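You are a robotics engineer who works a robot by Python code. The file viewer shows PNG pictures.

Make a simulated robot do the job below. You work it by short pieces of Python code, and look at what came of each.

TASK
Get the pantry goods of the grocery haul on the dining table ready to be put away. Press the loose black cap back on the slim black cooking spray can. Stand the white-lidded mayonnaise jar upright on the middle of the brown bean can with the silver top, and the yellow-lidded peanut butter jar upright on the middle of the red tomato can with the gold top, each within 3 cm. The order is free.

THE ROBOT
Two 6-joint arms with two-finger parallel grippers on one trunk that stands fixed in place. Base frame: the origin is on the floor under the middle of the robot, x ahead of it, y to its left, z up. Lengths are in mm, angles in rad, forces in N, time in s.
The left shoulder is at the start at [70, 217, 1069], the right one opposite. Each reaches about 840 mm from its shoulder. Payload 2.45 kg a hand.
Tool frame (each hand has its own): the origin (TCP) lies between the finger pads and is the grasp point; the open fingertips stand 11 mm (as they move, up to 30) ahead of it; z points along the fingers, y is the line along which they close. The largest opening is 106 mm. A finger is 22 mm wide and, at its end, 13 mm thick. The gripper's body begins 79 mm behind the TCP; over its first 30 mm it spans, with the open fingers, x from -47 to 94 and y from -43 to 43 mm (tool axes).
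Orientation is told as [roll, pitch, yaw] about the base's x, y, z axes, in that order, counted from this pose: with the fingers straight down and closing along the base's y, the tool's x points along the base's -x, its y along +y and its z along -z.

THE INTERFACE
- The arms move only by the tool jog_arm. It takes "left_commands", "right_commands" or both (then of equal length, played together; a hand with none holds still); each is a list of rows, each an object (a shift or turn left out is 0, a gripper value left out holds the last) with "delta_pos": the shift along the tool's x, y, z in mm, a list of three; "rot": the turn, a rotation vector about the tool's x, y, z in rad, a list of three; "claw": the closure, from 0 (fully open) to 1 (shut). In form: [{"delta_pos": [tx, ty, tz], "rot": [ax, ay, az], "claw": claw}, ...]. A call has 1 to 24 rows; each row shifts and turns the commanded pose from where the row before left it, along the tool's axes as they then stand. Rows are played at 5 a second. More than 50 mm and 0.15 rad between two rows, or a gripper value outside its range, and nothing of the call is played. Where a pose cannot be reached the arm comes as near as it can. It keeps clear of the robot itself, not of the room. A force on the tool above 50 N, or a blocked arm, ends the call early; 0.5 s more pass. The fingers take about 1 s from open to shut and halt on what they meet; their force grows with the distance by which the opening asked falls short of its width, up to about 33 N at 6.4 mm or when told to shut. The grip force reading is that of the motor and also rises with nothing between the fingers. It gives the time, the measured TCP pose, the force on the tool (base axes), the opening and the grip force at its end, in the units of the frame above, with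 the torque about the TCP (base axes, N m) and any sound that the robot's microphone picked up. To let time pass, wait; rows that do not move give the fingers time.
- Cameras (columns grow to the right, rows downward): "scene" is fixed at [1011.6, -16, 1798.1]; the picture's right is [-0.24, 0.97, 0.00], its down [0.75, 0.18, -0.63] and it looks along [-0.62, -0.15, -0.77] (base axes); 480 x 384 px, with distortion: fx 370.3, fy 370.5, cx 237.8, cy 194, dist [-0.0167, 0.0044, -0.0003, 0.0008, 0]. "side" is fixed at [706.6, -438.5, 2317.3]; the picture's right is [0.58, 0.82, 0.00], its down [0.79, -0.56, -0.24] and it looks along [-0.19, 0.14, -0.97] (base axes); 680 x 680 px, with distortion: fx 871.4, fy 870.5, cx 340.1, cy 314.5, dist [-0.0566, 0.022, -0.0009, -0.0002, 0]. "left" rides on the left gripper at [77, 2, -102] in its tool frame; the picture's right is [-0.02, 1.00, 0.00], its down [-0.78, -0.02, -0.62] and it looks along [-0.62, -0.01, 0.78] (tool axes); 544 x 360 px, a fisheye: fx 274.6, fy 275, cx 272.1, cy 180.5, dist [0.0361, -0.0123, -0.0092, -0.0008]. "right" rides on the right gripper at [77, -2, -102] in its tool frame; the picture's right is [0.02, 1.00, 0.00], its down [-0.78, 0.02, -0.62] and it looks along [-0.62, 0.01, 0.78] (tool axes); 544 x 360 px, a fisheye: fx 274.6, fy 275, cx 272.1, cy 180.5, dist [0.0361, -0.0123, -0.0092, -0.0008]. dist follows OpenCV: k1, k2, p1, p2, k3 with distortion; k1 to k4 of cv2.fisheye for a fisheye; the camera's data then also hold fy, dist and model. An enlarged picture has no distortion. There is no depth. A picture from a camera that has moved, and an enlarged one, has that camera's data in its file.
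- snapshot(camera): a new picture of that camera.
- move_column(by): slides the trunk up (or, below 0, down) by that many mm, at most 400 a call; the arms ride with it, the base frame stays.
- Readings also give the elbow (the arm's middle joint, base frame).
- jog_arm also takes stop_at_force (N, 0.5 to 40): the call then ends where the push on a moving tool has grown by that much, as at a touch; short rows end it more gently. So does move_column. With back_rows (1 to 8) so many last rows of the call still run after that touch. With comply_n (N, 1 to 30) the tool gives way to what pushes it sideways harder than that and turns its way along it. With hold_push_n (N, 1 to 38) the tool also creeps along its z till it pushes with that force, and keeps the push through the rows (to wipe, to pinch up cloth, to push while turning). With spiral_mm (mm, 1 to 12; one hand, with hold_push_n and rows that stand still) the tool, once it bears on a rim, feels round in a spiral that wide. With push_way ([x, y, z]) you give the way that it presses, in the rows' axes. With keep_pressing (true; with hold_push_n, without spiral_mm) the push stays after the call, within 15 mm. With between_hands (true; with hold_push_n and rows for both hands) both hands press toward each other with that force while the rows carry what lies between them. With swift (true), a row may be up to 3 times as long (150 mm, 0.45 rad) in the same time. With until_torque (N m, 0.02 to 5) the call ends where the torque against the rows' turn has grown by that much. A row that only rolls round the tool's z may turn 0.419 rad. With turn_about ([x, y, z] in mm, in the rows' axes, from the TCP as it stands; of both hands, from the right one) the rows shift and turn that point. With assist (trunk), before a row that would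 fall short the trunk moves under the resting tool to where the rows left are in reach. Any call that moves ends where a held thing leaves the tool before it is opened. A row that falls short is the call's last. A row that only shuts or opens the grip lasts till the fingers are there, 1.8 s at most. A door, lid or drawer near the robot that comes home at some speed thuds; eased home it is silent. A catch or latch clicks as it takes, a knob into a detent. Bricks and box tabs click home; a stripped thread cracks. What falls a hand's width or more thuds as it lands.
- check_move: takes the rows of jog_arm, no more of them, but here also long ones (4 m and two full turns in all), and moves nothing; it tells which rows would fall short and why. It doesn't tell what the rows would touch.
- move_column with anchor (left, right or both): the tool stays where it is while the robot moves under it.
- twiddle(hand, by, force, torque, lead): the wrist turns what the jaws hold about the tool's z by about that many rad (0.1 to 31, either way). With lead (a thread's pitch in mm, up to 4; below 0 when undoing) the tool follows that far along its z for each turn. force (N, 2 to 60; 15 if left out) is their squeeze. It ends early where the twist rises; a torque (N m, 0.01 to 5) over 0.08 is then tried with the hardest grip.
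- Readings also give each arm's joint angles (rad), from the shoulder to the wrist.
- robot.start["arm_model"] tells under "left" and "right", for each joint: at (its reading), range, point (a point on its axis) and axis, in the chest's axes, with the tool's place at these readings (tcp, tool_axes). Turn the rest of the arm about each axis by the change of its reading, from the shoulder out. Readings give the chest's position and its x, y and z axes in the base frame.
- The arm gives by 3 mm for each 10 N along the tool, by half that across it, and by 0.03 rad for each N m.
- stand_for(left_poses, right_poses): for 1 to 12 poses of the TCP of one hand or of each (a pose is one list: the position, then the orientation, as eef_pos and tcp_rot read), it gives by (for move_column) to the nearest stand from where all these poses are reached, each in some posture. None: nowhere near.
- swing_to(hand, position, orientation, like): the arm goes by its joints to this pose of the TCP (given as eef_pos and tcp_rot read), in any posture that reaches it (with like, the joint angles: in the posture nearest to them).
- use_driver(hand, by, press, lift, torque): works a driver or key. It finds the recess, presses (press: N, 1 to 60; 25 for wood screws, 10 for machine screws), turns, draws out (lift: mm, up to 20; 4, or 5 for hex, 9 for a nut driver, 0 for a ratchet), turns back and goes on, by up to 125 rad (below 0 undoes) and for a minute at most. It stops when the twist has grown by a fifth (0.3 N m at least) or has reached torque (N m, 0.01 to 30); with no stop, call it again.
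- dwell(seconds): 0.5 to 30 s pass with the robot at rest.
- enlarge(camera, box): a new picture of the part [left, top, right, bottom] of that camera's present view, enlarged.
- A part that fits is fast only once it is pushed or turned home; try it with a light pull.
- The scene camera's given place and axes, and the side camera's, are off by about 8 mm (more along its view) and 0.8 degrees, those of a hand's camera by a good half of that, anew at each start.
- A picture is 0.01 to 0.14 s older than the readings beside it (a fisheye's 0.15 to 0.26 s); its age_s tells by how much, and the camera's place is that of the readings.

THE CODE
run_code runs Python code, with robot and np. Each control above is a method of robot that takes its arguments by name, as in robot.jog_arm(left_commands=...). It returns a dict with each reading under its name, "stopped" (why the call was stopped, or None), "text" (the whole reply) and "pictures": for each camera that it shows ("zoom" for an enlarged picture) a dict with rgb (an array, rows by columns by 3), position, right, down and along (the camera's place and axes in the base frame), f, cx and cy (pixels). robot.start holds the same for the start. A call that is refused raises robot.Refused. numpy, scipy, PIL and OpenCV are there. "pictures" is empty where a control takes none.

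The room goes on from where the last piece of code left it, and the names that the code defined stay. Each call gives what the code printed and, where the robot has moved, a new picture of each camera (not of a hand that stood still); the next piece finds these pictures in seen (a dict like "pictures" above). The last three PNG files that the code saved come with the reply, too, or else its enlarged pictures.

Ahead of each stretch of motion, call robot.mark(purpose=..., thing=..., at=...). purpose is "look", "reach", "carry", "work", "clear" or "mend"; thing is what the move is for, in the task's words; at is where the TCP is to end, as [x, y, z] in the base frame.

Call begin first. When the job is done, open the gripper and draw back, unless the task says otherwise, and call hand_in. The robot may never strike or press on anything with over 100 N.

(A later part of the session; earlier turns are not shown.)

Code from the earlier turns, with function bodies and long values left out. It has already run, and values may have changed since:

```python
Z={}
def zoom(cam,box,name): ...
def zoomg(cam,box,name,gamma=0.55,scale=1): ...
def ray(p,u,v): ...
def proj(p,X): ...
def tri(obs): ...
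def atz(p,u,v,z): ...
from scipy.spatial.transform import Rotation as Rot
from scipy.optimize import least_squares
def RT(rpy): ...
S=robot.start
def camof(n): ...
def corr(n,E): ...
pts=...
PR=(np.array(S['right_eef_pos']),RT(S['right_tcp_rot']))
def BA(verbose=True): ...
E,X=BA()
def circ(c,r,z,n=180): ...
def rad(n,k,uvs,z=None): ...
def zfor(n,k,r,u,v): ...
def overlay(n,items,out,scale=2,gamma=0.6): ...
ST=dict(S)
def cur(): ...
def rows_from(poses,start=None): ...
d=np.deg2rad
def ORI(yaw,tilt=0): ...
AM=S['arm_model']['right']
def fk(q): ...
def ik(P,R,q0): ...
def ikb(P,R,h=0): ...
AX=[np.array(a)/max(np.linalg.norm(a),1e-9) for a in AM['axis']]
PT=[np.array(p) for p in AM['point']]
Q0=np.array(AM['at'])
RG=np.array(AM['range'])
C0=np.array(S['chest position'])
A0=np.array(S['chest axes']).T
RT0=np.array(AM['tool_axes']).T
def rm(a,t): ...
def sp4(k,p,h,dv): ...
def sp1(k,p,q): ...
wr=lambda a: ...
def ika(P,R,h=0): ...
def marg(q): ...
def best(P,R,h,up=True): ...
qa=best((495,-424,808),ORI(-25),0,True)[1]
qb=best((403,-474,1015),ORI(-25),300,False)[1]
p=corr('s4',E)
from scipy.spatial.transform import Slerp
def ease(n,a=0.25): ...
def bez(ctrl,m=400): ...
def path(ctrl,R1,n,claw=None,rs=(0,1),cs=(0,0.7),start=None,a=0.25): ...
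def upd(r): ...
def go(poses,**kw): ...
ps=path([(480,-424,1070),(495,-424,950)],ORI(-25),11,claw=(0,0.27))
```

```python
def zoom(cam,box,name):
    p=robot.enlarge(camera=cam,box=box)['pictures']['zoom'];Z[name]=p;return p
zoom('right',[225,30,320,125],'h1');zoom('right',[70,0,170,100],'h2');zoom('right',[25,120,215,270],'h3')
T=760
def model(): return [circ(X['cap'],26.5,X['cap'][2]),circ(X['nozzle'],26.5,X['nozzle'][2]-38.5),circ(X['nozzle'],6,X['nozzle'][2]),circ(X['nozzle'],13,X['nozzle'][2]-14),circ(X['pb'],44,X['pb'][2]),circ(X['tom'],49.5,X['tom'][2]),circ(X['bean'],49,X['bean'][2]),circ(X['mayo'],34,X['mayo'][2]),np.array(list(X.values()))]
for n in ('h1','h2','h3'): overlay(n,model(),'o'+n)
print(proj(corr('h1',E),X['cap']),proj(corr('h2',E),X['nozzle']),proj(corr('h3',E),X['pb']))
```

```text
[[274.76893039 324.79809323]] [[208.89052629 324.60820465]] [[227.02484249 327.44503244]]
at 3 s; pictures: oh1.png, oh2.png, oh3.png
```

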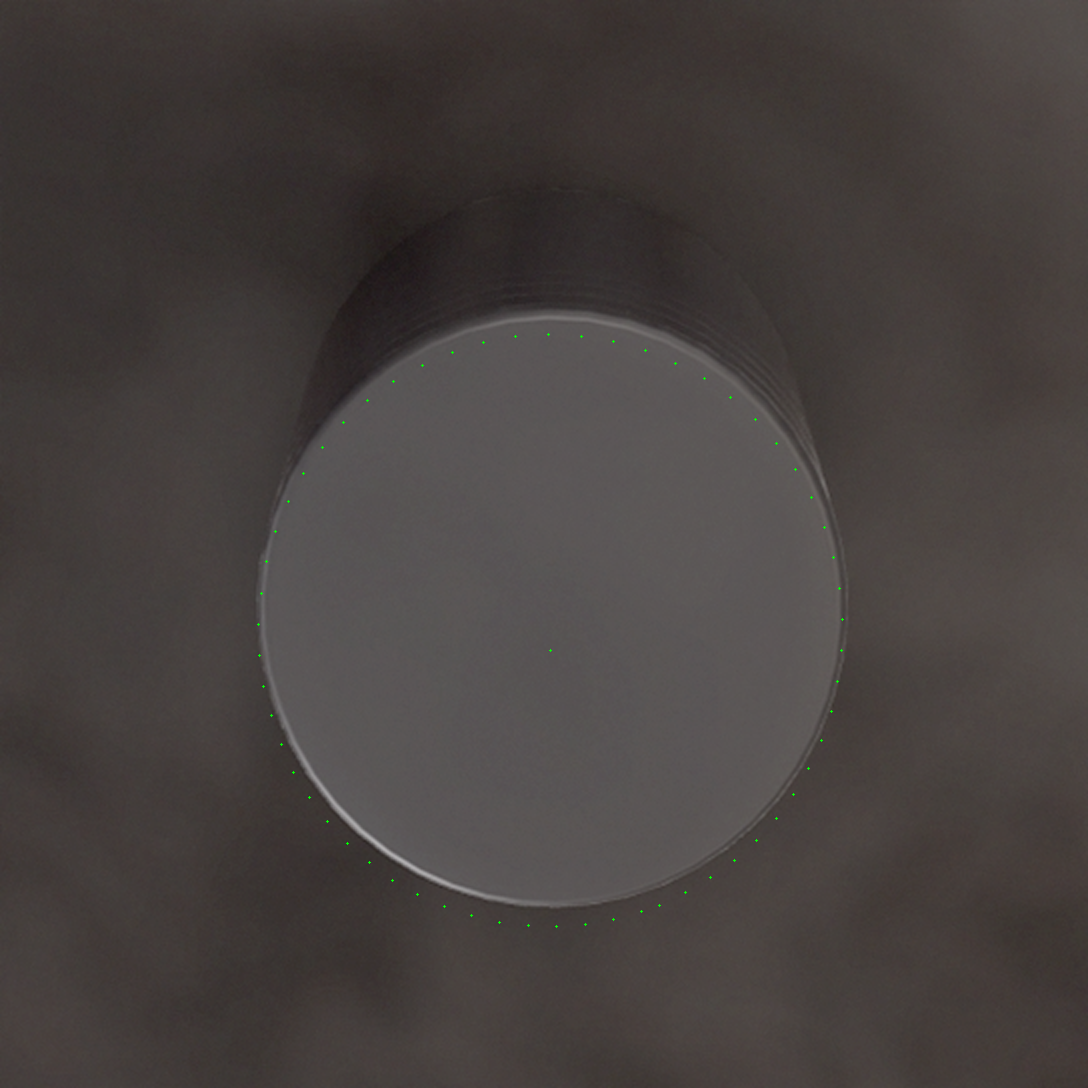

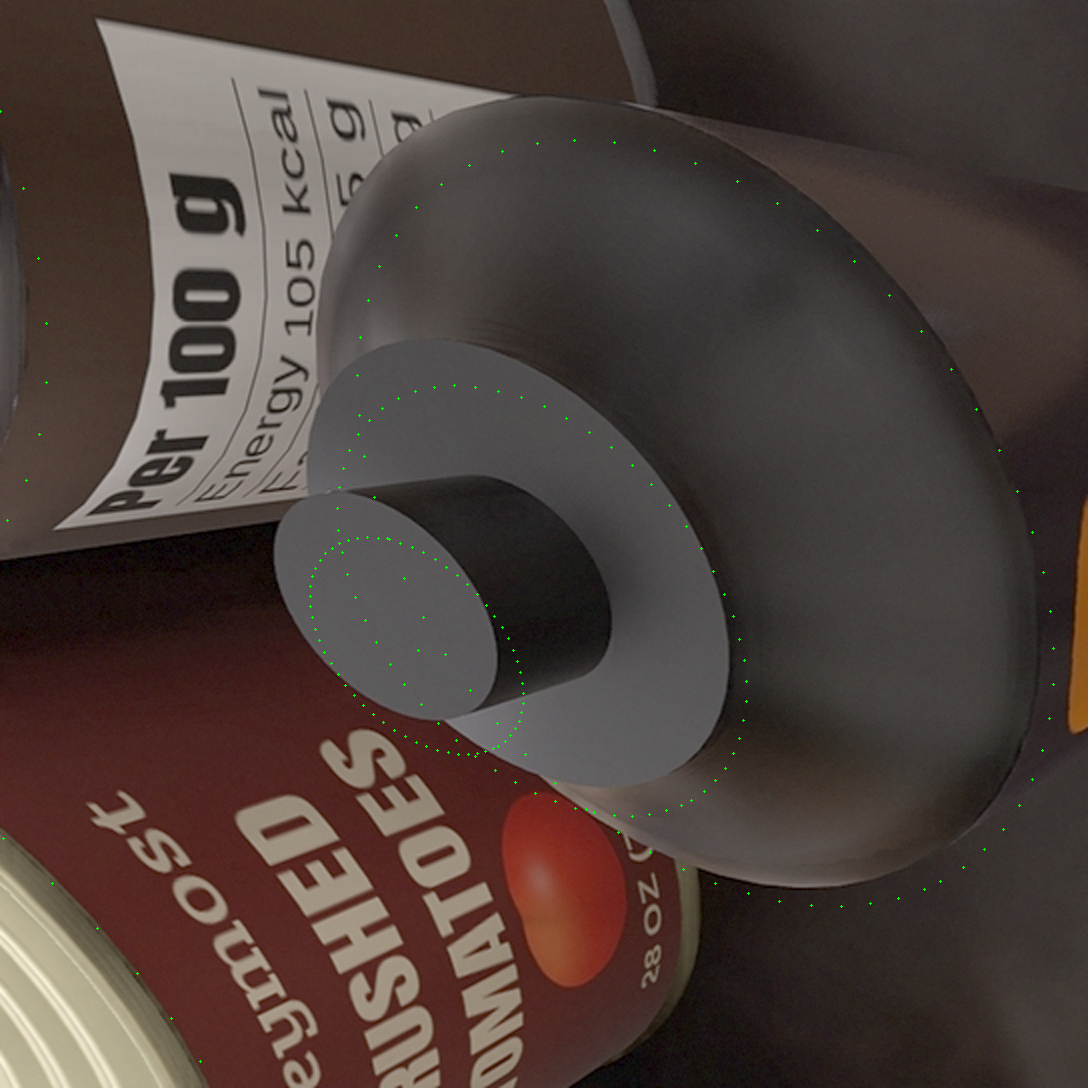

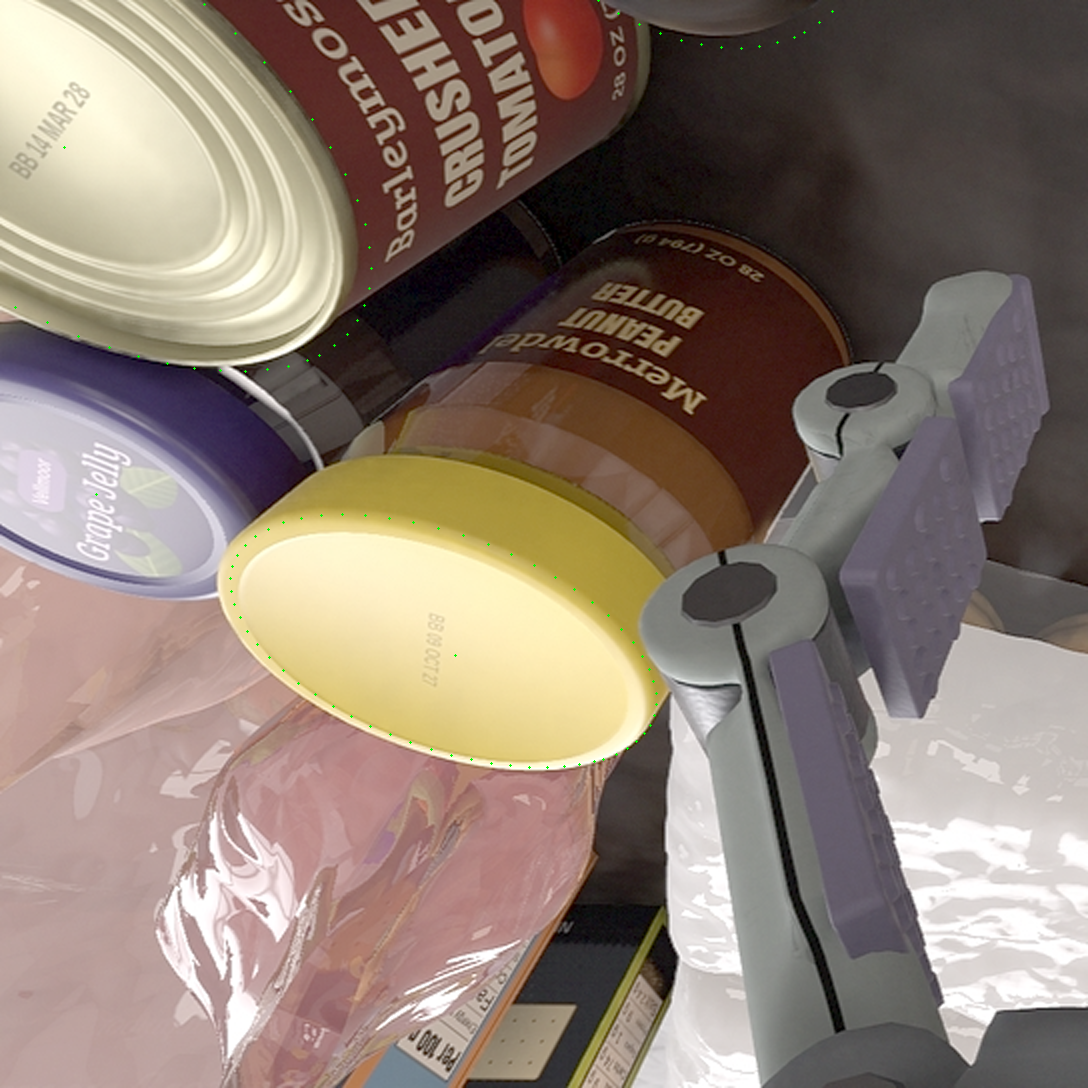

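```python
pts['cap'].append(('h1',276.2,314.3));pts['nozzle'].append(('h2',193.4,304.1));pts['pb'].append(('h3',226,328))
E,X=BA()
def intool(n,u,v,x,pose=None):
    t,R=cur() if pose is None else pose
    o,dd=ray(corr(n,E),u,v);o=R.T@(o-t);dd=R.T@dd;return (o+dd*(x-o[0])/dd[0]).round(1)
print('pins',intool('h3',365,296,12.5),intool('h3',431,195,12.5),'tip',intool('h3',514,139,10),'pad top',intool('h3',484,198,10))
print('open tip',intool('rf1',471,103,10,PR),intool('rf1',411,203,10,PR))
print('cap r',rad('h1','cap',[(128,305),(424,300),(276,453),(276,155)]),'bottom',zfor('h1','cap',26.5,277,93),zfor('r2','cap',26.5,370,303),zfor('c2','cap',26.5,235,334))
print('shoulder',zfor('h2','nozzle',26.5,490,202),zfor('r2','nozzle',26.5,190,237))
```

```text
cost 9.229388228557053 102
[[-0.9902 -0.2833 -2.422  -0.0021  0.0088  0.0061]
 [ 7.0431  1.6818 -3.2521  0.0023  0.0177  0.008 ]
 [-2.3576 -1.129  -1.6124  0.0071  0.005  -0.0015]]
[ 11.5  66.4 -51.   11.7  65.5 -19.1]
nozzle [ 401.8 -473.   941.9] [0.6 0.6 3.6]
cap [ 493.9 -423.2  806.9] [0.7 0.6 3.9]
bean [ 319.4 -560.7  872.6] [0.9 0.9 4. ]
tom [ 391.5 -629.1  872.8] [0.9 1.1 3.9]
jelly [ 444.6 -700.   880.8] [1.2 1.6 4.1]
pb [ 506.7 -645.   898.3] [1.1 1.5 3.9]
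mayo [ 674.5 -373.3  875.3] [0.8 0.7 3.8]
[ 0.9 -0.1 -0.6 -1.  -0.  -0.9  0.4  0.5 -0.7 -0.   0.   0.2  0.9 -0.1 -0.3  0.5 -0.7 -0.   0.3  0.1  0.2  0.3  0.9 -0.  -0.2 -0.  -0.6 -0.3  0.1 -0.3 -0.3
  0.1  0.  -0.1  0.4  0.2  0.   0.2 -0.5 -0.1 -0.1  0.5  0.4 -0.2  0.1  0.  -0.2 -0.3 -0.5 -0.1 -0.3 -0.1 -0.1 -0.  -0.   0.1  0.2  0.3 -0.1  0.3  0.1  0.2
  0.3  0.3  0.2  0.   0.  -0.1 -0.2  0.1  0.1  0.   0.   0.  -0.1  0.2 -0.2  0.2 -0.  -0.2  0.  -0.2]
pins [ 12.5 -52.3 -38.5] [ 12.5 -51.4  -6. ] tip [ 10.  -39.5  26.8] pad top [ 10.  -40.4  -3.1]
open tip [ 10.  -53.4  11.7] [ 10.  -53.1 -15.2]
cap r [26.5, 26.8, 25.9, 26.7] bottom 751.9 760.2 761.4
shoulder 903.4 906.7
at 3 s; pictures: none, as the robot has not moved
```

```python
robot.mark(purpose='reach',thing='loose black cap',at=[494,-423.3,807])
ps=path([(494,-423.3,807)],ORI(-25),8,claw=(0.27,0.33))
ps.append((ps[-1][0],ps[-1][1],0.33));ps.append((ps[-1][0],ps[-1][1],1.0))
r=go(ps)
```

```text
clock: 6.4
right_eef_pos: [493.1, -425.4, 808.4]
right_tcp_rot: [0.008, 0.006, -0.437]
right_contact_force: [-0.7, 0.1, -0.6]
right_mean force: [0.17, -0.18, 0.23]
right_wrist_torque: [0.05, -0.01, 0.0]
right_opening: 53.9
right_finger_force: 32.6
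right_joint angles: [-0.686, 2.41, 0.0, 1.611, 2.396, -0.855, 0.466]
right_elbow: [234.7, -416.0, 1217.9]
right joints allow a turn about the tool's z of: [2.443, -3.316]
trunk travel left (down, up): [-541.0, 399.0]
chest position: [3.2, -0.3, 1069.0]
at 6 s; pictures: scene, right, side
```

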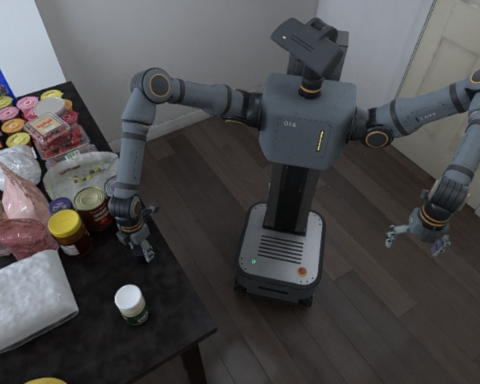

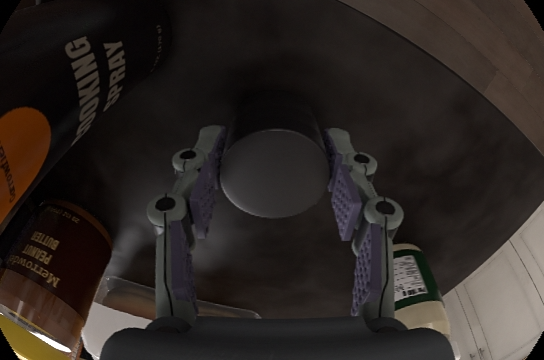

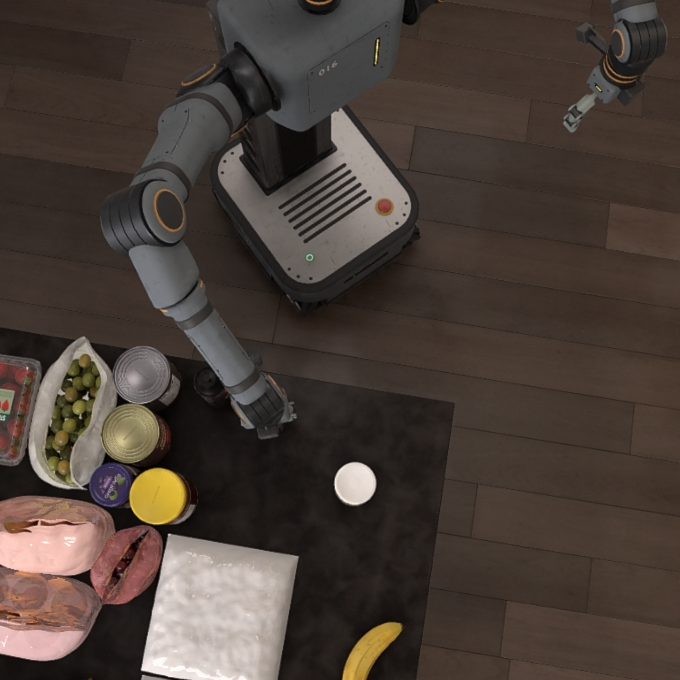

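```python
PG=cur()
zoom('right',[200,75,350,225],'g1')
overlay('g1',[circ(X['cap'],27,807),circ(X['cap'],27,760)],'og1',gamma=0.5)
zoom('scene',[110,220,170,268],'g2');overlay('g2',[circ(X['cap'],27,807),circ(X['cap'],27,760)],'og2',gamma=0.5)
```

```text
at 6 s; pictures: og1.png, og2.png
```

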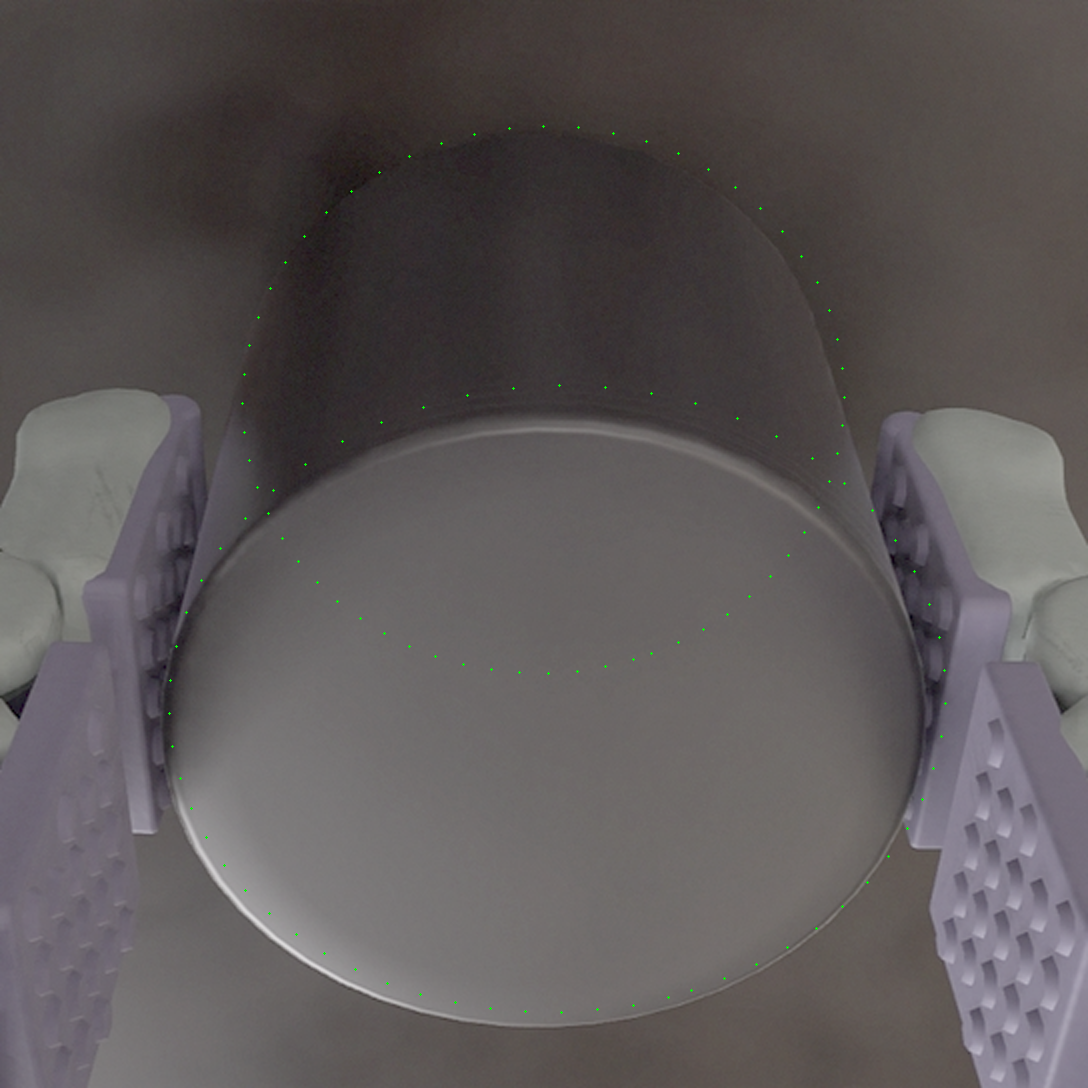

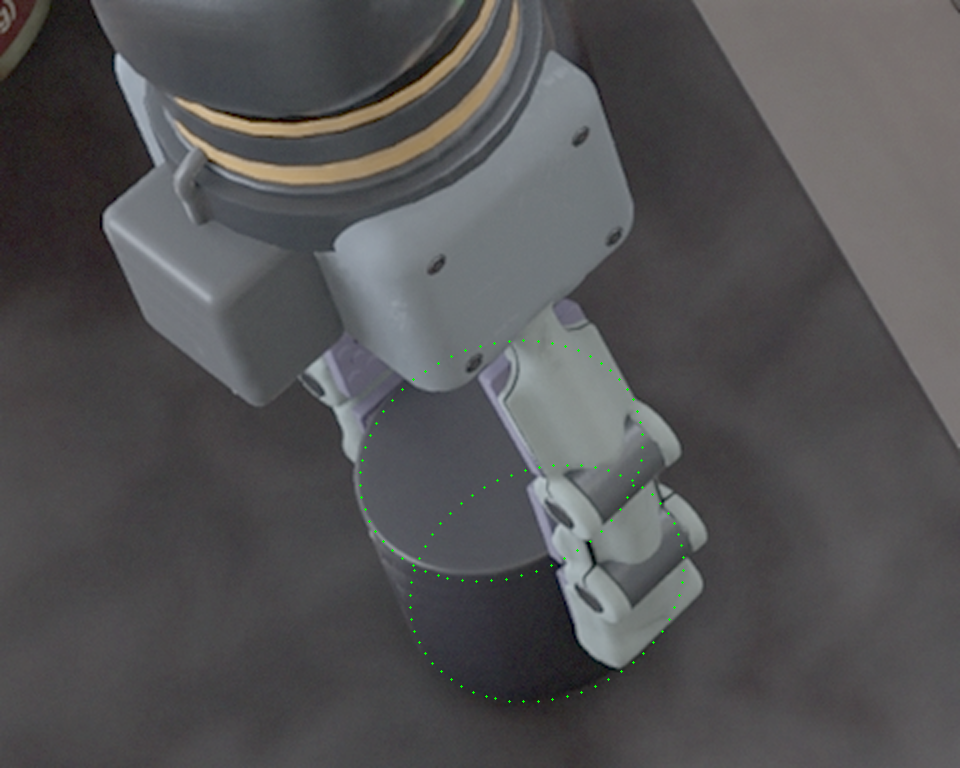

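```python
def fitcirc(n,uvs,r,c0,pose=None,fixz=False):
    p=corr(n,E);rs=[ray(p,u,v) for u,v in uvs]
    if pose is not None: rs=[(pose[1].T@(o-pose[0]),pose[1].T@dd) for o,dd in rs]
    def f(c):
        z=c0[2] if fixz else c[2];rr=c[2] if fixz else r
        return [np.linalg.norm((o+dd*(z-o[2])/dd[2])[:2]-c[:2])-rr for o,dd in rs]
    s=least_squares(f,[c0[0],c0[1],r if fixz else c0[2]]);return s.x.round(2),np.abs(s.fun).max().round(2)
top=np.array([(164,720),(925,700),(540,1027),(300,945),(800,943),(550,415),(320,478),(800,487)])/2
bot=np.array([(540,133),(350,195),(730,192),(280,270),(810,305),(440,147),(640,147)])/2
print(fitcirc('g1',top,26.8,[0,0,0],PG),fitcirc('g1',bot,26.8,[0,0,48],PG),fitcirc('g1',bot,26.8,[0,0,48],PG,True))
robot.mark(purpose='carry',thing='loose black cap',at=[402,-473,1010])
r=upd(robot.move_column(by=335))
assert r['stopped'] is None and ST['right_opening']>50
m,qb=best((402,-473,1010),ORI(-25),335,False);print(m,qb)
r=upd(robot.swing_to(hand='right',position=[401.5,-473,1010],orientation=[0,0,float(d(-25))],like=qb.tolist()))
```

```text
(array([-1.73,  1.77,  1.75]), np.float64(0.54)) (array([-1.56,  1.52, 52.18]), np.float64(0.26)) (array([ 0.62,  1.41, 26.07]), np.float64(0.26))
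clock: 11.1
right_eef_pos: [494.0, -424.6, 1142.4]
right_tcp_rot: [0.007, 0.005, -0.437]
right_contact_force: [0.3, 0.3, -0.1]
right_wrist_torque: [0.02, 0.0, 0.01]
right_opening: 51.4
right_finger_force: 22.4
right_joint angles: [-0.686, 2.41, 0.0, 1.613, 2.396, -0.853, 0.468]
right_elbow: [232.0, -417.5, 1554.2]
trunk travel left (down, up): [-876.0, 64.0]
chest position: [4.5, -0.3, 1403.3]
0.21708146989660548 [-0.13767654  1.10371486  0.          1.6964487   1.09151402 -1.49047073  0.54901247]
clock: 13.9
right_eef_pos: [401.4, -473.4, 1010.6]
right_tcp_rot: [0.001, 0.004, -0.438]
right_contact_force: [-0.2, -0.1, -0.4]
right_wrist_torque: [0.0, -0.02, -0.03]
right_opening: 51.4
right_finger_force: 21.9
right_joint angles: [-0.15, 1.119, 0.0, 1.7, 1.107, -1.482, 0.555]
right_elbow: [80.1, -483.3, 1271.9]
trunk travel left (down, up): [-876.0, 64.0]
chest position: [2.9, -0.9, 1404.0]
at 14 s; pictures: scene, right, left, side
```

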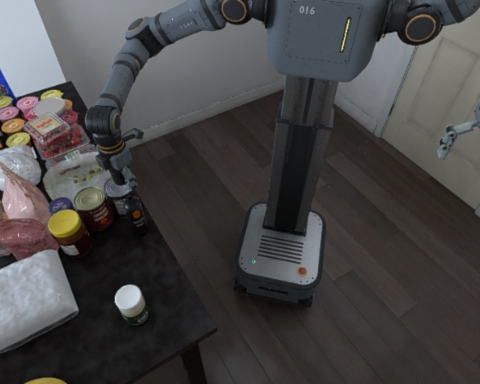

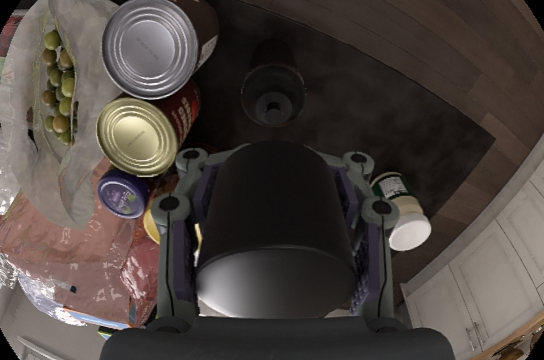

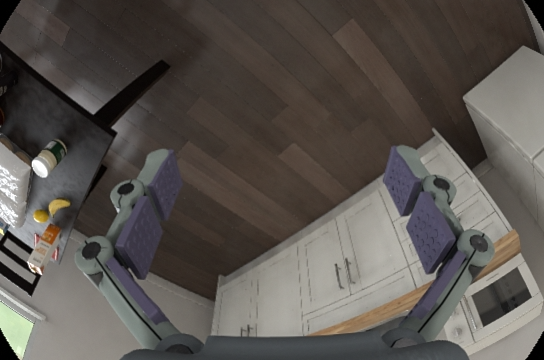

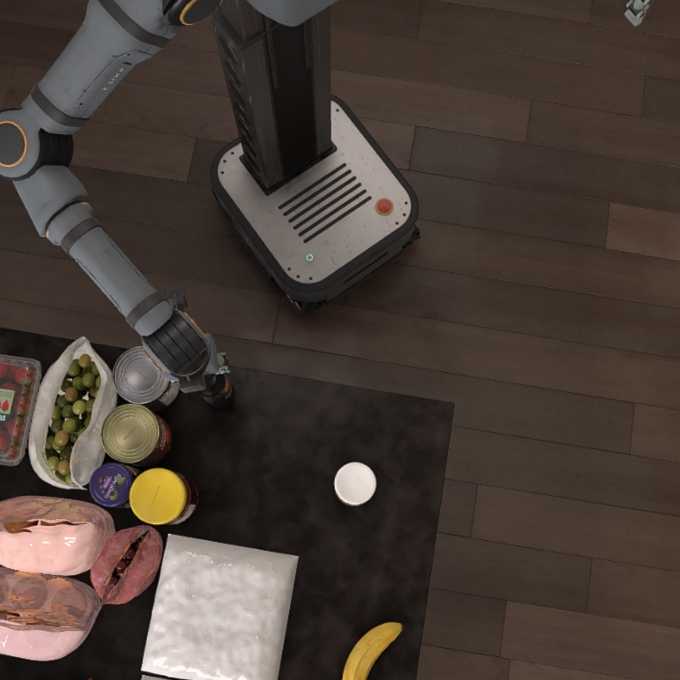

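```python
zoom('right',[140,100,410,350],'k1');overlay('k1',[],'ok1',gamma=0.5)
zoom('scene',[90,150,165,210],'k2');overlay('k2',[],'ok2',gamma=0.5)
zoom('side',[160,335,250,425],'k3');overlay('k3',[],'ok3',1.5,gamma=0.5)
print(proj(seen['left'],[401,-473,1010]))
```

```text
[[-41.05764965 117.65499067]]
at 14 s; pictures: ok1.png, ok2.png, ok3.png
```

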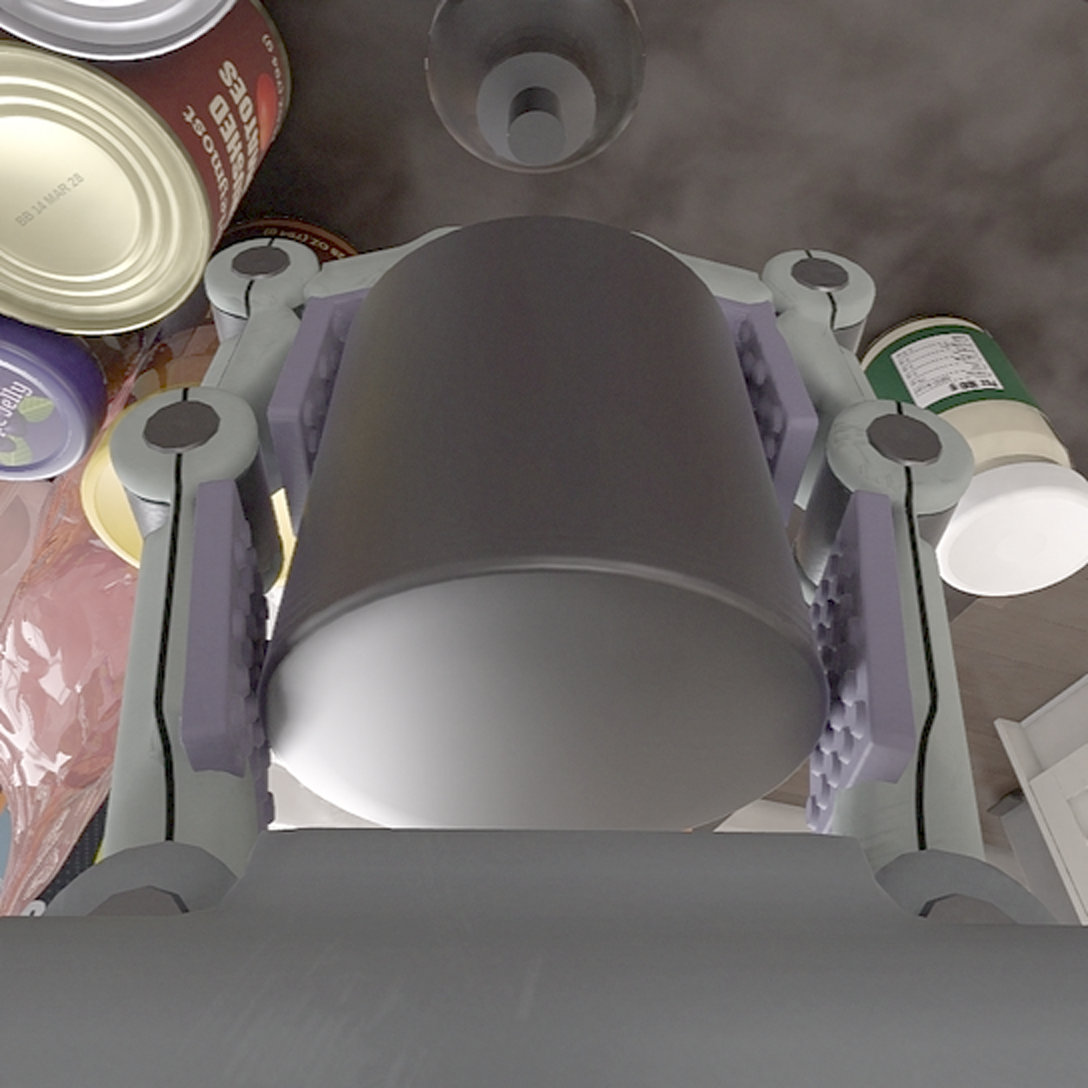

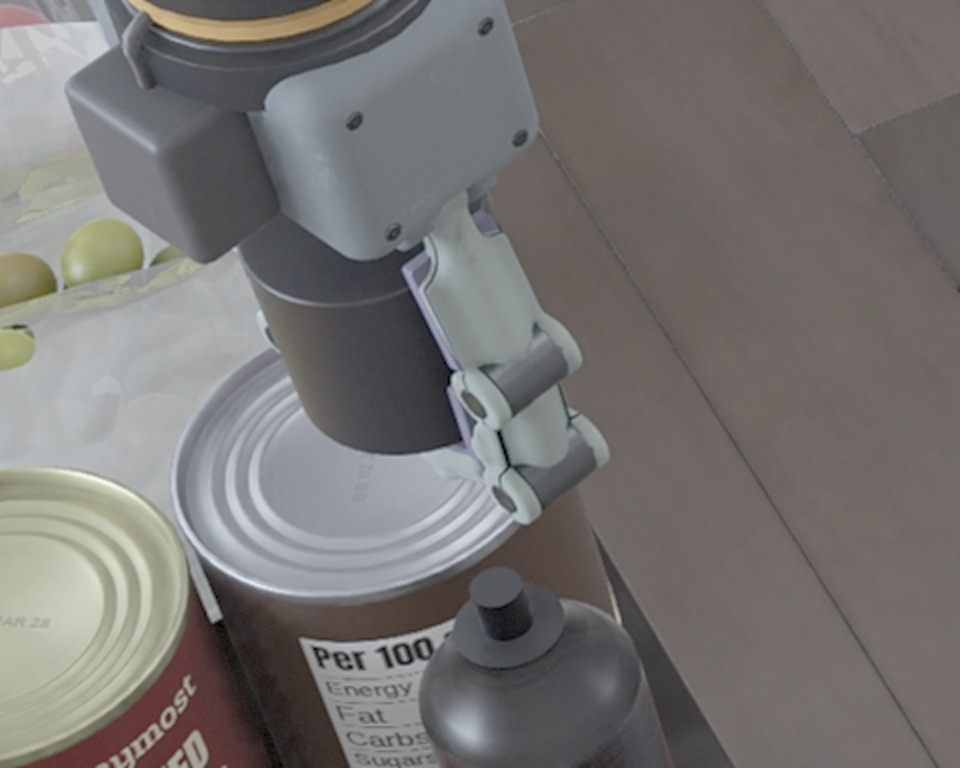

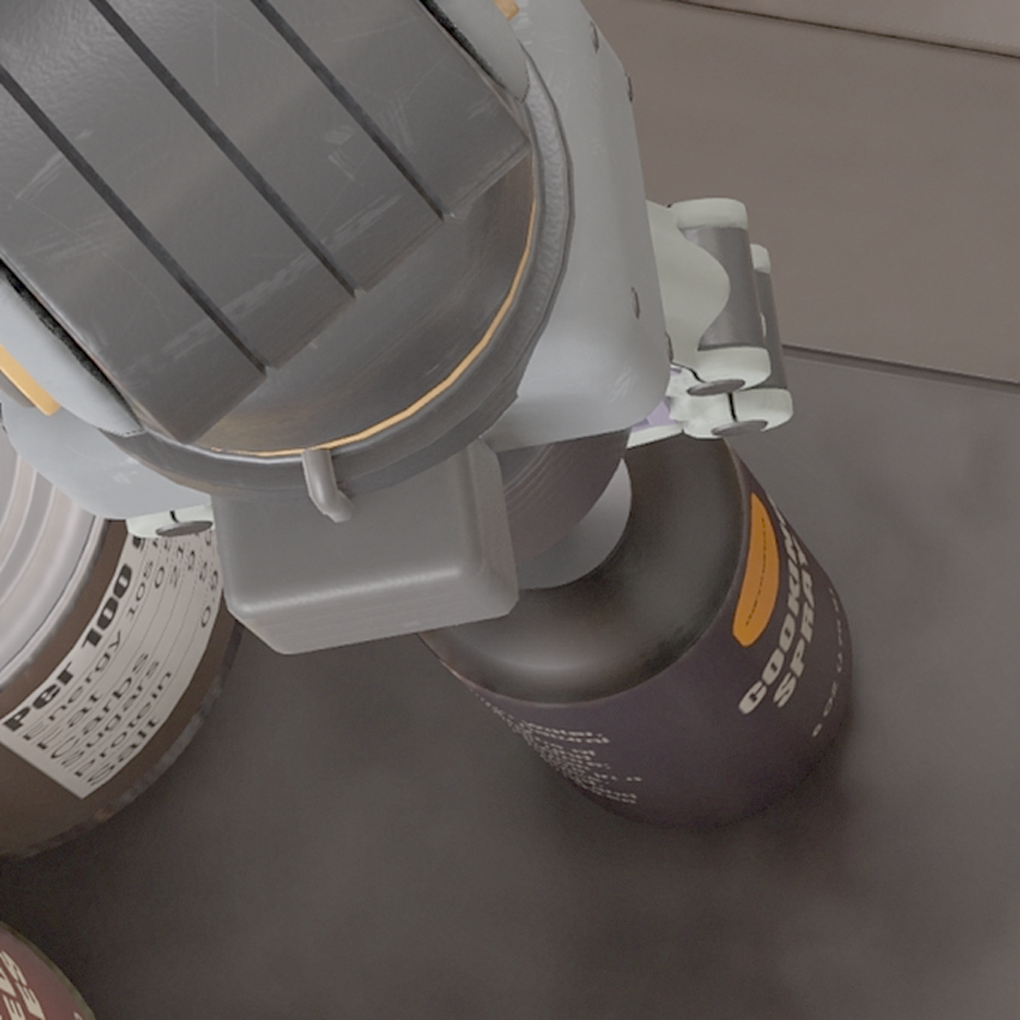

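```python
PK=cur()
top=np.array([(262,705),(828,710),(545,560),(350,590),(740,595),(330,797),(760,800)])/2
bot=np.array([(535,216),(440,238),(640,238),(385,280),(700,283)])/2
print(fitcirc('k1',top,26.8,[0,0,-55],PK),fitcirc('k1',bot,26.8,[0,0,-5],PK))
robot.mark(purpose='mend',thing='loose black cap',at=[401.4,-473.4,1010])
r=upd(robot.jog_arm(right_commands=[{'claw':c} for c in (0.94,0.88,0.82,0.76)]))
zoom('right',[140,100,410,350],'k4');overlay('k4',[],'ok4',gamma=0.5)
zoom('scene',[90,150,165,210],'k5');overlay('k5',[],'ok5',gamma=0.5)
```

```text
(array([ -4.  ,   2.01, -55.7 ]), np.float64(0.76)) (array([-3.42,  2.04, -3.38]), np.float64(0.08))
clock: 14.9
right_eef_pos: [401.5, -473.6, 1010.5]
right_tcp_rot: [0.001, 0.004, -0.438]
right_contact_force: [0.2, -0.5, 0.1]
right_mean force: [-0.07, -0.14, -0.09]
right_wrist_torque: [-0.01, -0.02, 0.01]
right_opening: 51.4
right_finger_force: 22.1
right_joint angles: [-0.15, 1.119, 0.0, 1.7, 1.107, -1.482, 0.555]
right_elbow: [80.1, -483.3, 1271.9]
right joints allow a turn about the tool's z of: [2.443, -3.491]
trunk travel left (down, up): [-876.0, 64.0]
chest position: [3.0, -0.8, 1404.0]
at 15 s; pictures: scene, side, ok4.png, ok5.png
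```

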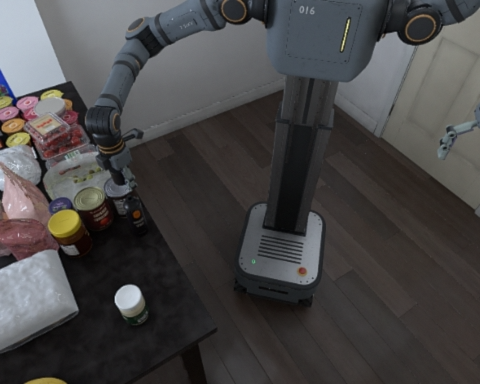

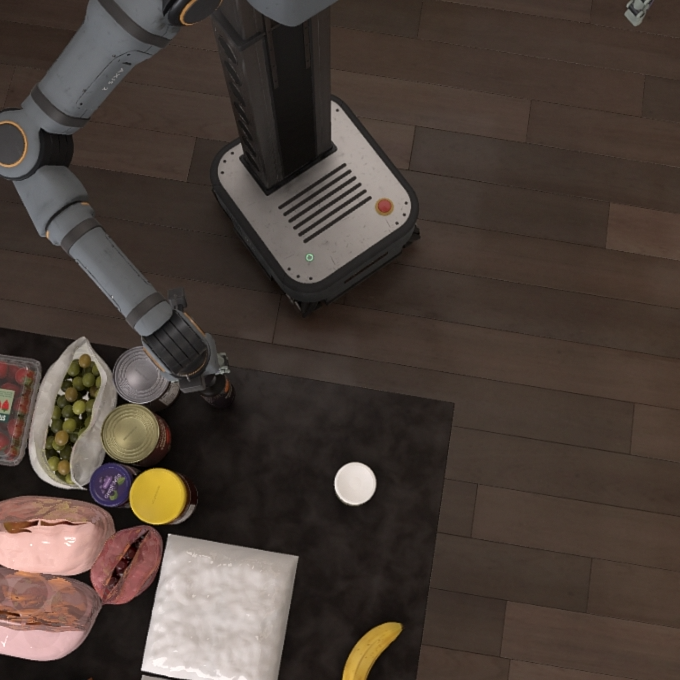

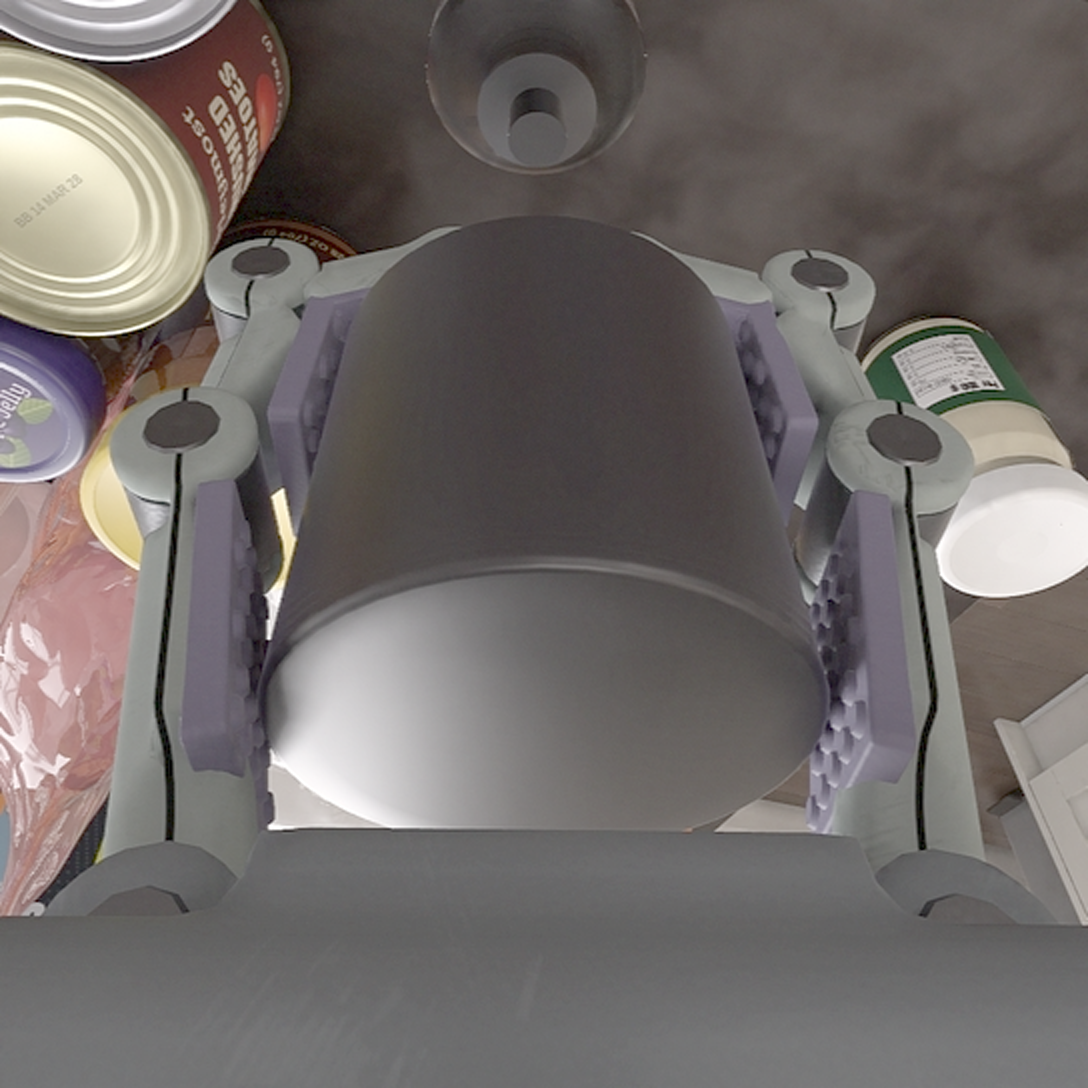

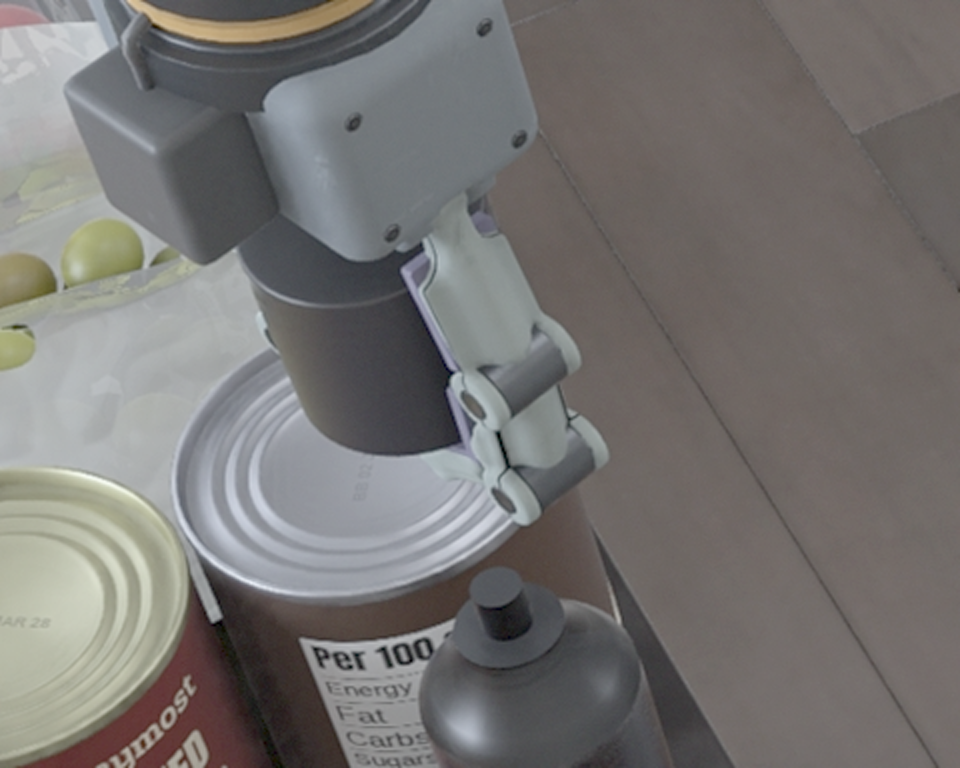

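```python
zoom('right',[228,50,318,140],'k6');overlay('k6',model(),'ok6',gamma=0.5)
zoom('right',[85,0,235,185],'k7');overlay('k7',model(),'ok7',gamma=0.7)
print(proj(corr('k6',E),X['nozzle']),proj(corr('k7',E),[X['bean'],X['tom']]))
print('pins',intool('k4',91,212.5,11.6),intool('k4',129.5,130,11.6),intool('k4',452,219,11.6),intool('k4',410,136,11.6))
```

```text
[[265.85309779 423.74610934]] [[281.03438102 221.52520836]
 [274.09218743 444.82941798]]
pins [ 11.6 -37.7 -29.7] [ 11.6 -37.2   3.7] [ 11.6  41.5 -29.9] [11.6 40.9  3.5]
at 15 s; pictures: ok6.png, ok7.png
```

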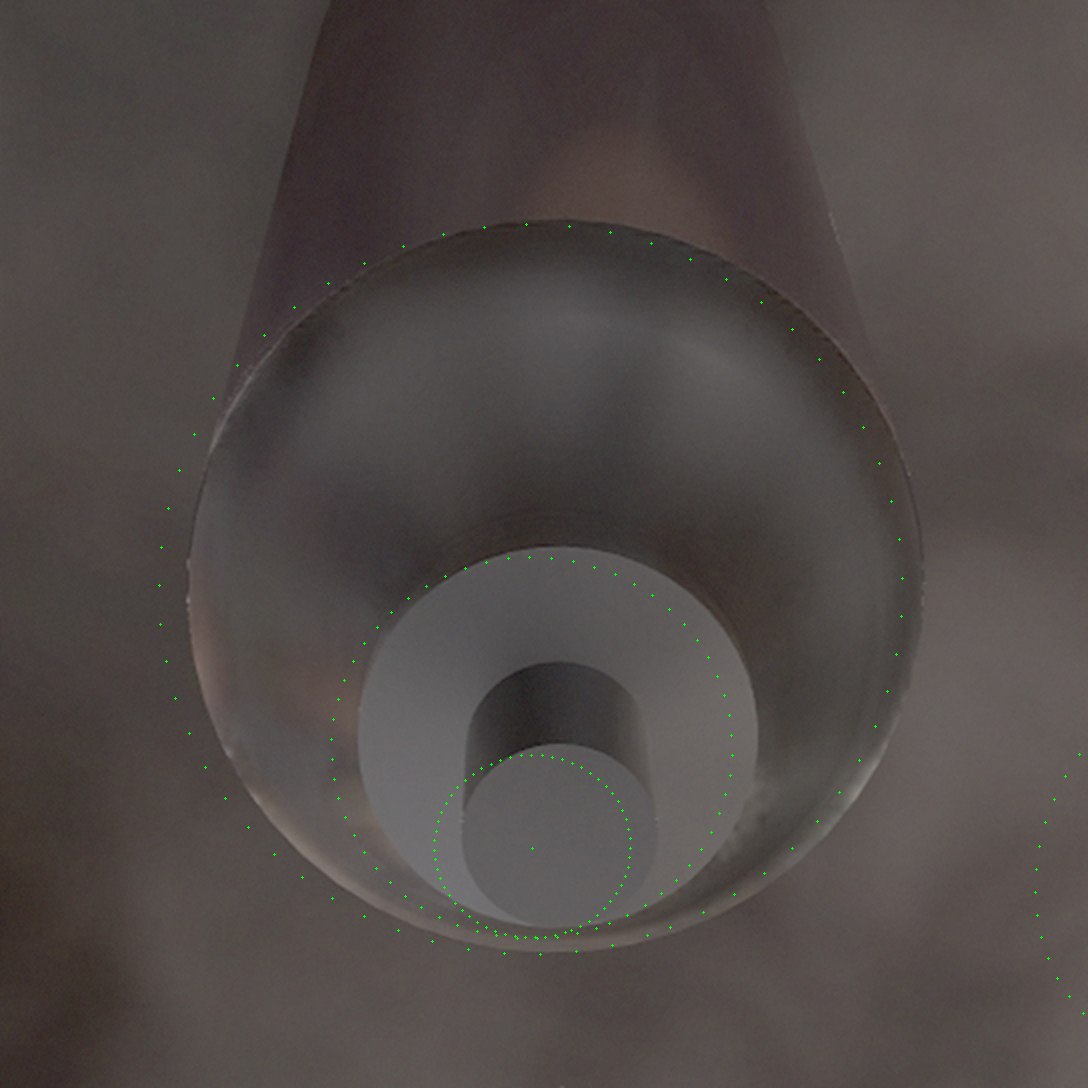

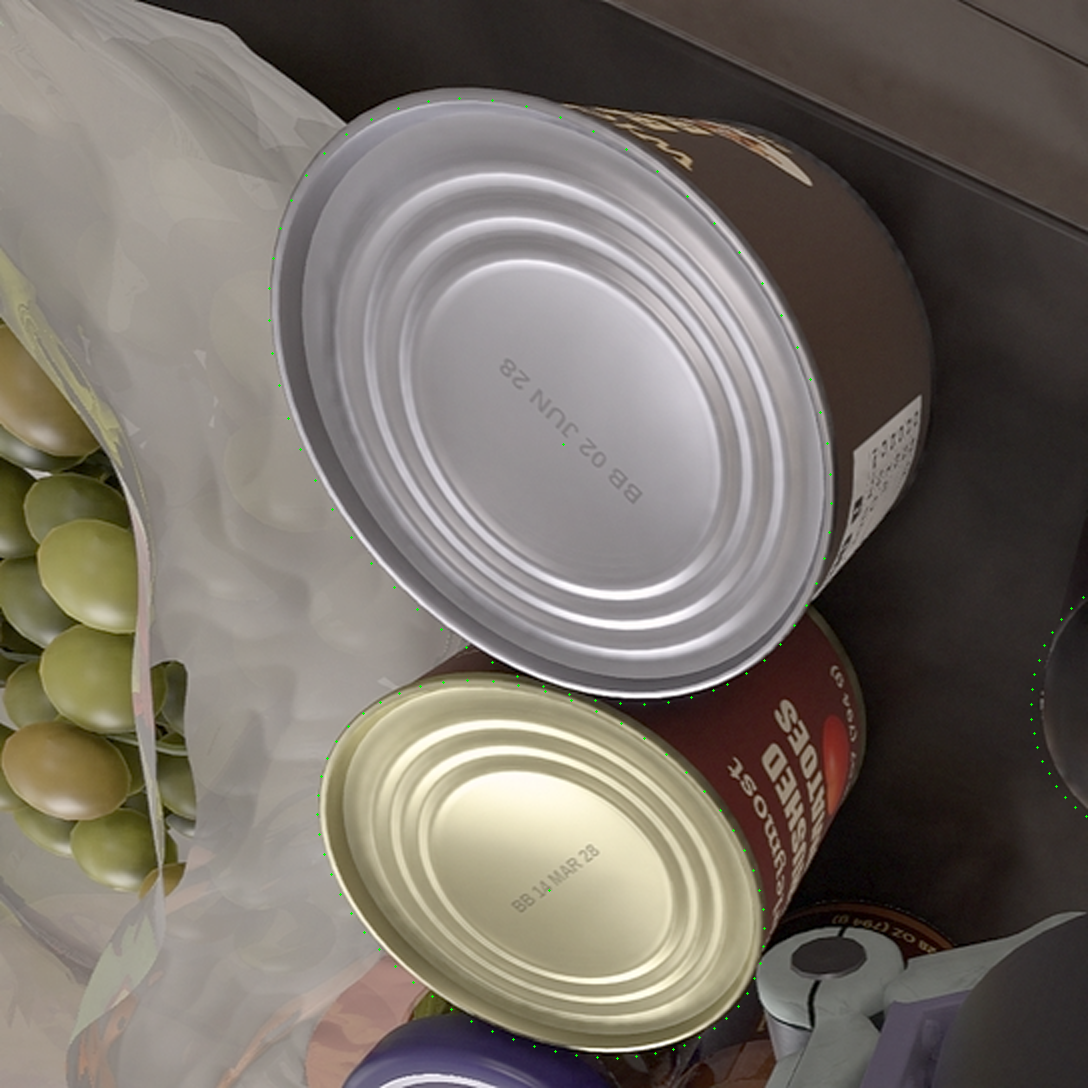

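```python
N=atz(corr('k6',E),279.5,418,942);print(N)
Rv=ORI(-25);tgt=N-Rv@np.array([-3.5,2,0]);tgt[2]=977;print(tgt)
robot.mark(purpose='carry',thing='loose black cap',at=tgt.tolist())
r=go(path([tgt],None,4))
robot.mark(purpose='mend',thing='loose black cap',at=tgt.tolist())
r=upd(robot.jog_arm(right_commands=[{'claw':0.54},{},{},{}]))
zoom('right',[140,80,410,340],'k8');overlay('k8',[],'ok8',gamma=0.5)
zoom('scene',[90,160,165,220],'k9');overlay('k9',[],'ok9',gamma=0.5)
```

```text
[ 401.70917403 -471.15329375  942.        ]
[ 397.69186025 -471.4867454   977.        ]
clock: 16.1
right_eef_pos: [398.1, -471.7, 977.8]
right_tcp_rot: [0.001, 0.004, -0.438]
right_contact_force: [0.3, 0.3, 1.1]
right_wrist_torque: [-0.03, -0.01, 0.0]
right_opening: 51.4
right_finger_force: 21.9
right_joint angles: [-0.15, 1.019, 0.0, 1.656, 1.012, -1.468, 0.511]
right_elbow: [73.3, -469.7, 1246.2]
right joints allow a turn about the tool's z of: [2.443, -3.491]
trunk travel left (down, up): [-876.0, 64.0]
chest position: [3.0, -0.7, 1404.1]
clock: 17.1
right_eef_pos: [398.1, -471.4, 977.5]
right_tcp_rot: [0.001, 0.004, -0.438]
right_contact_force: [-0.1, -0.2, 0.1]
right_mean force: [0.1, -0.15, -0.14]
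right_wrist_torque: [-0.02, -0.03, -0.02]
right_opening: 51.4
right_finger_force: 4.9
right_joint angles: [-0.148, 1.016, 0.0, 1.656, 1.009, -1.471, 0.51]
right_elbow: [73.3, -469.7, 1246.2]
right joints allow a turn about the tool's z of: [2.443, -3.491]
trunk travel left (down, up): [-876.0, 64.0]
chest position: [2.9, -0.8, 1404.0]
at 17 s; pictures: scene, right, side, ok8.png, ok9.png
```

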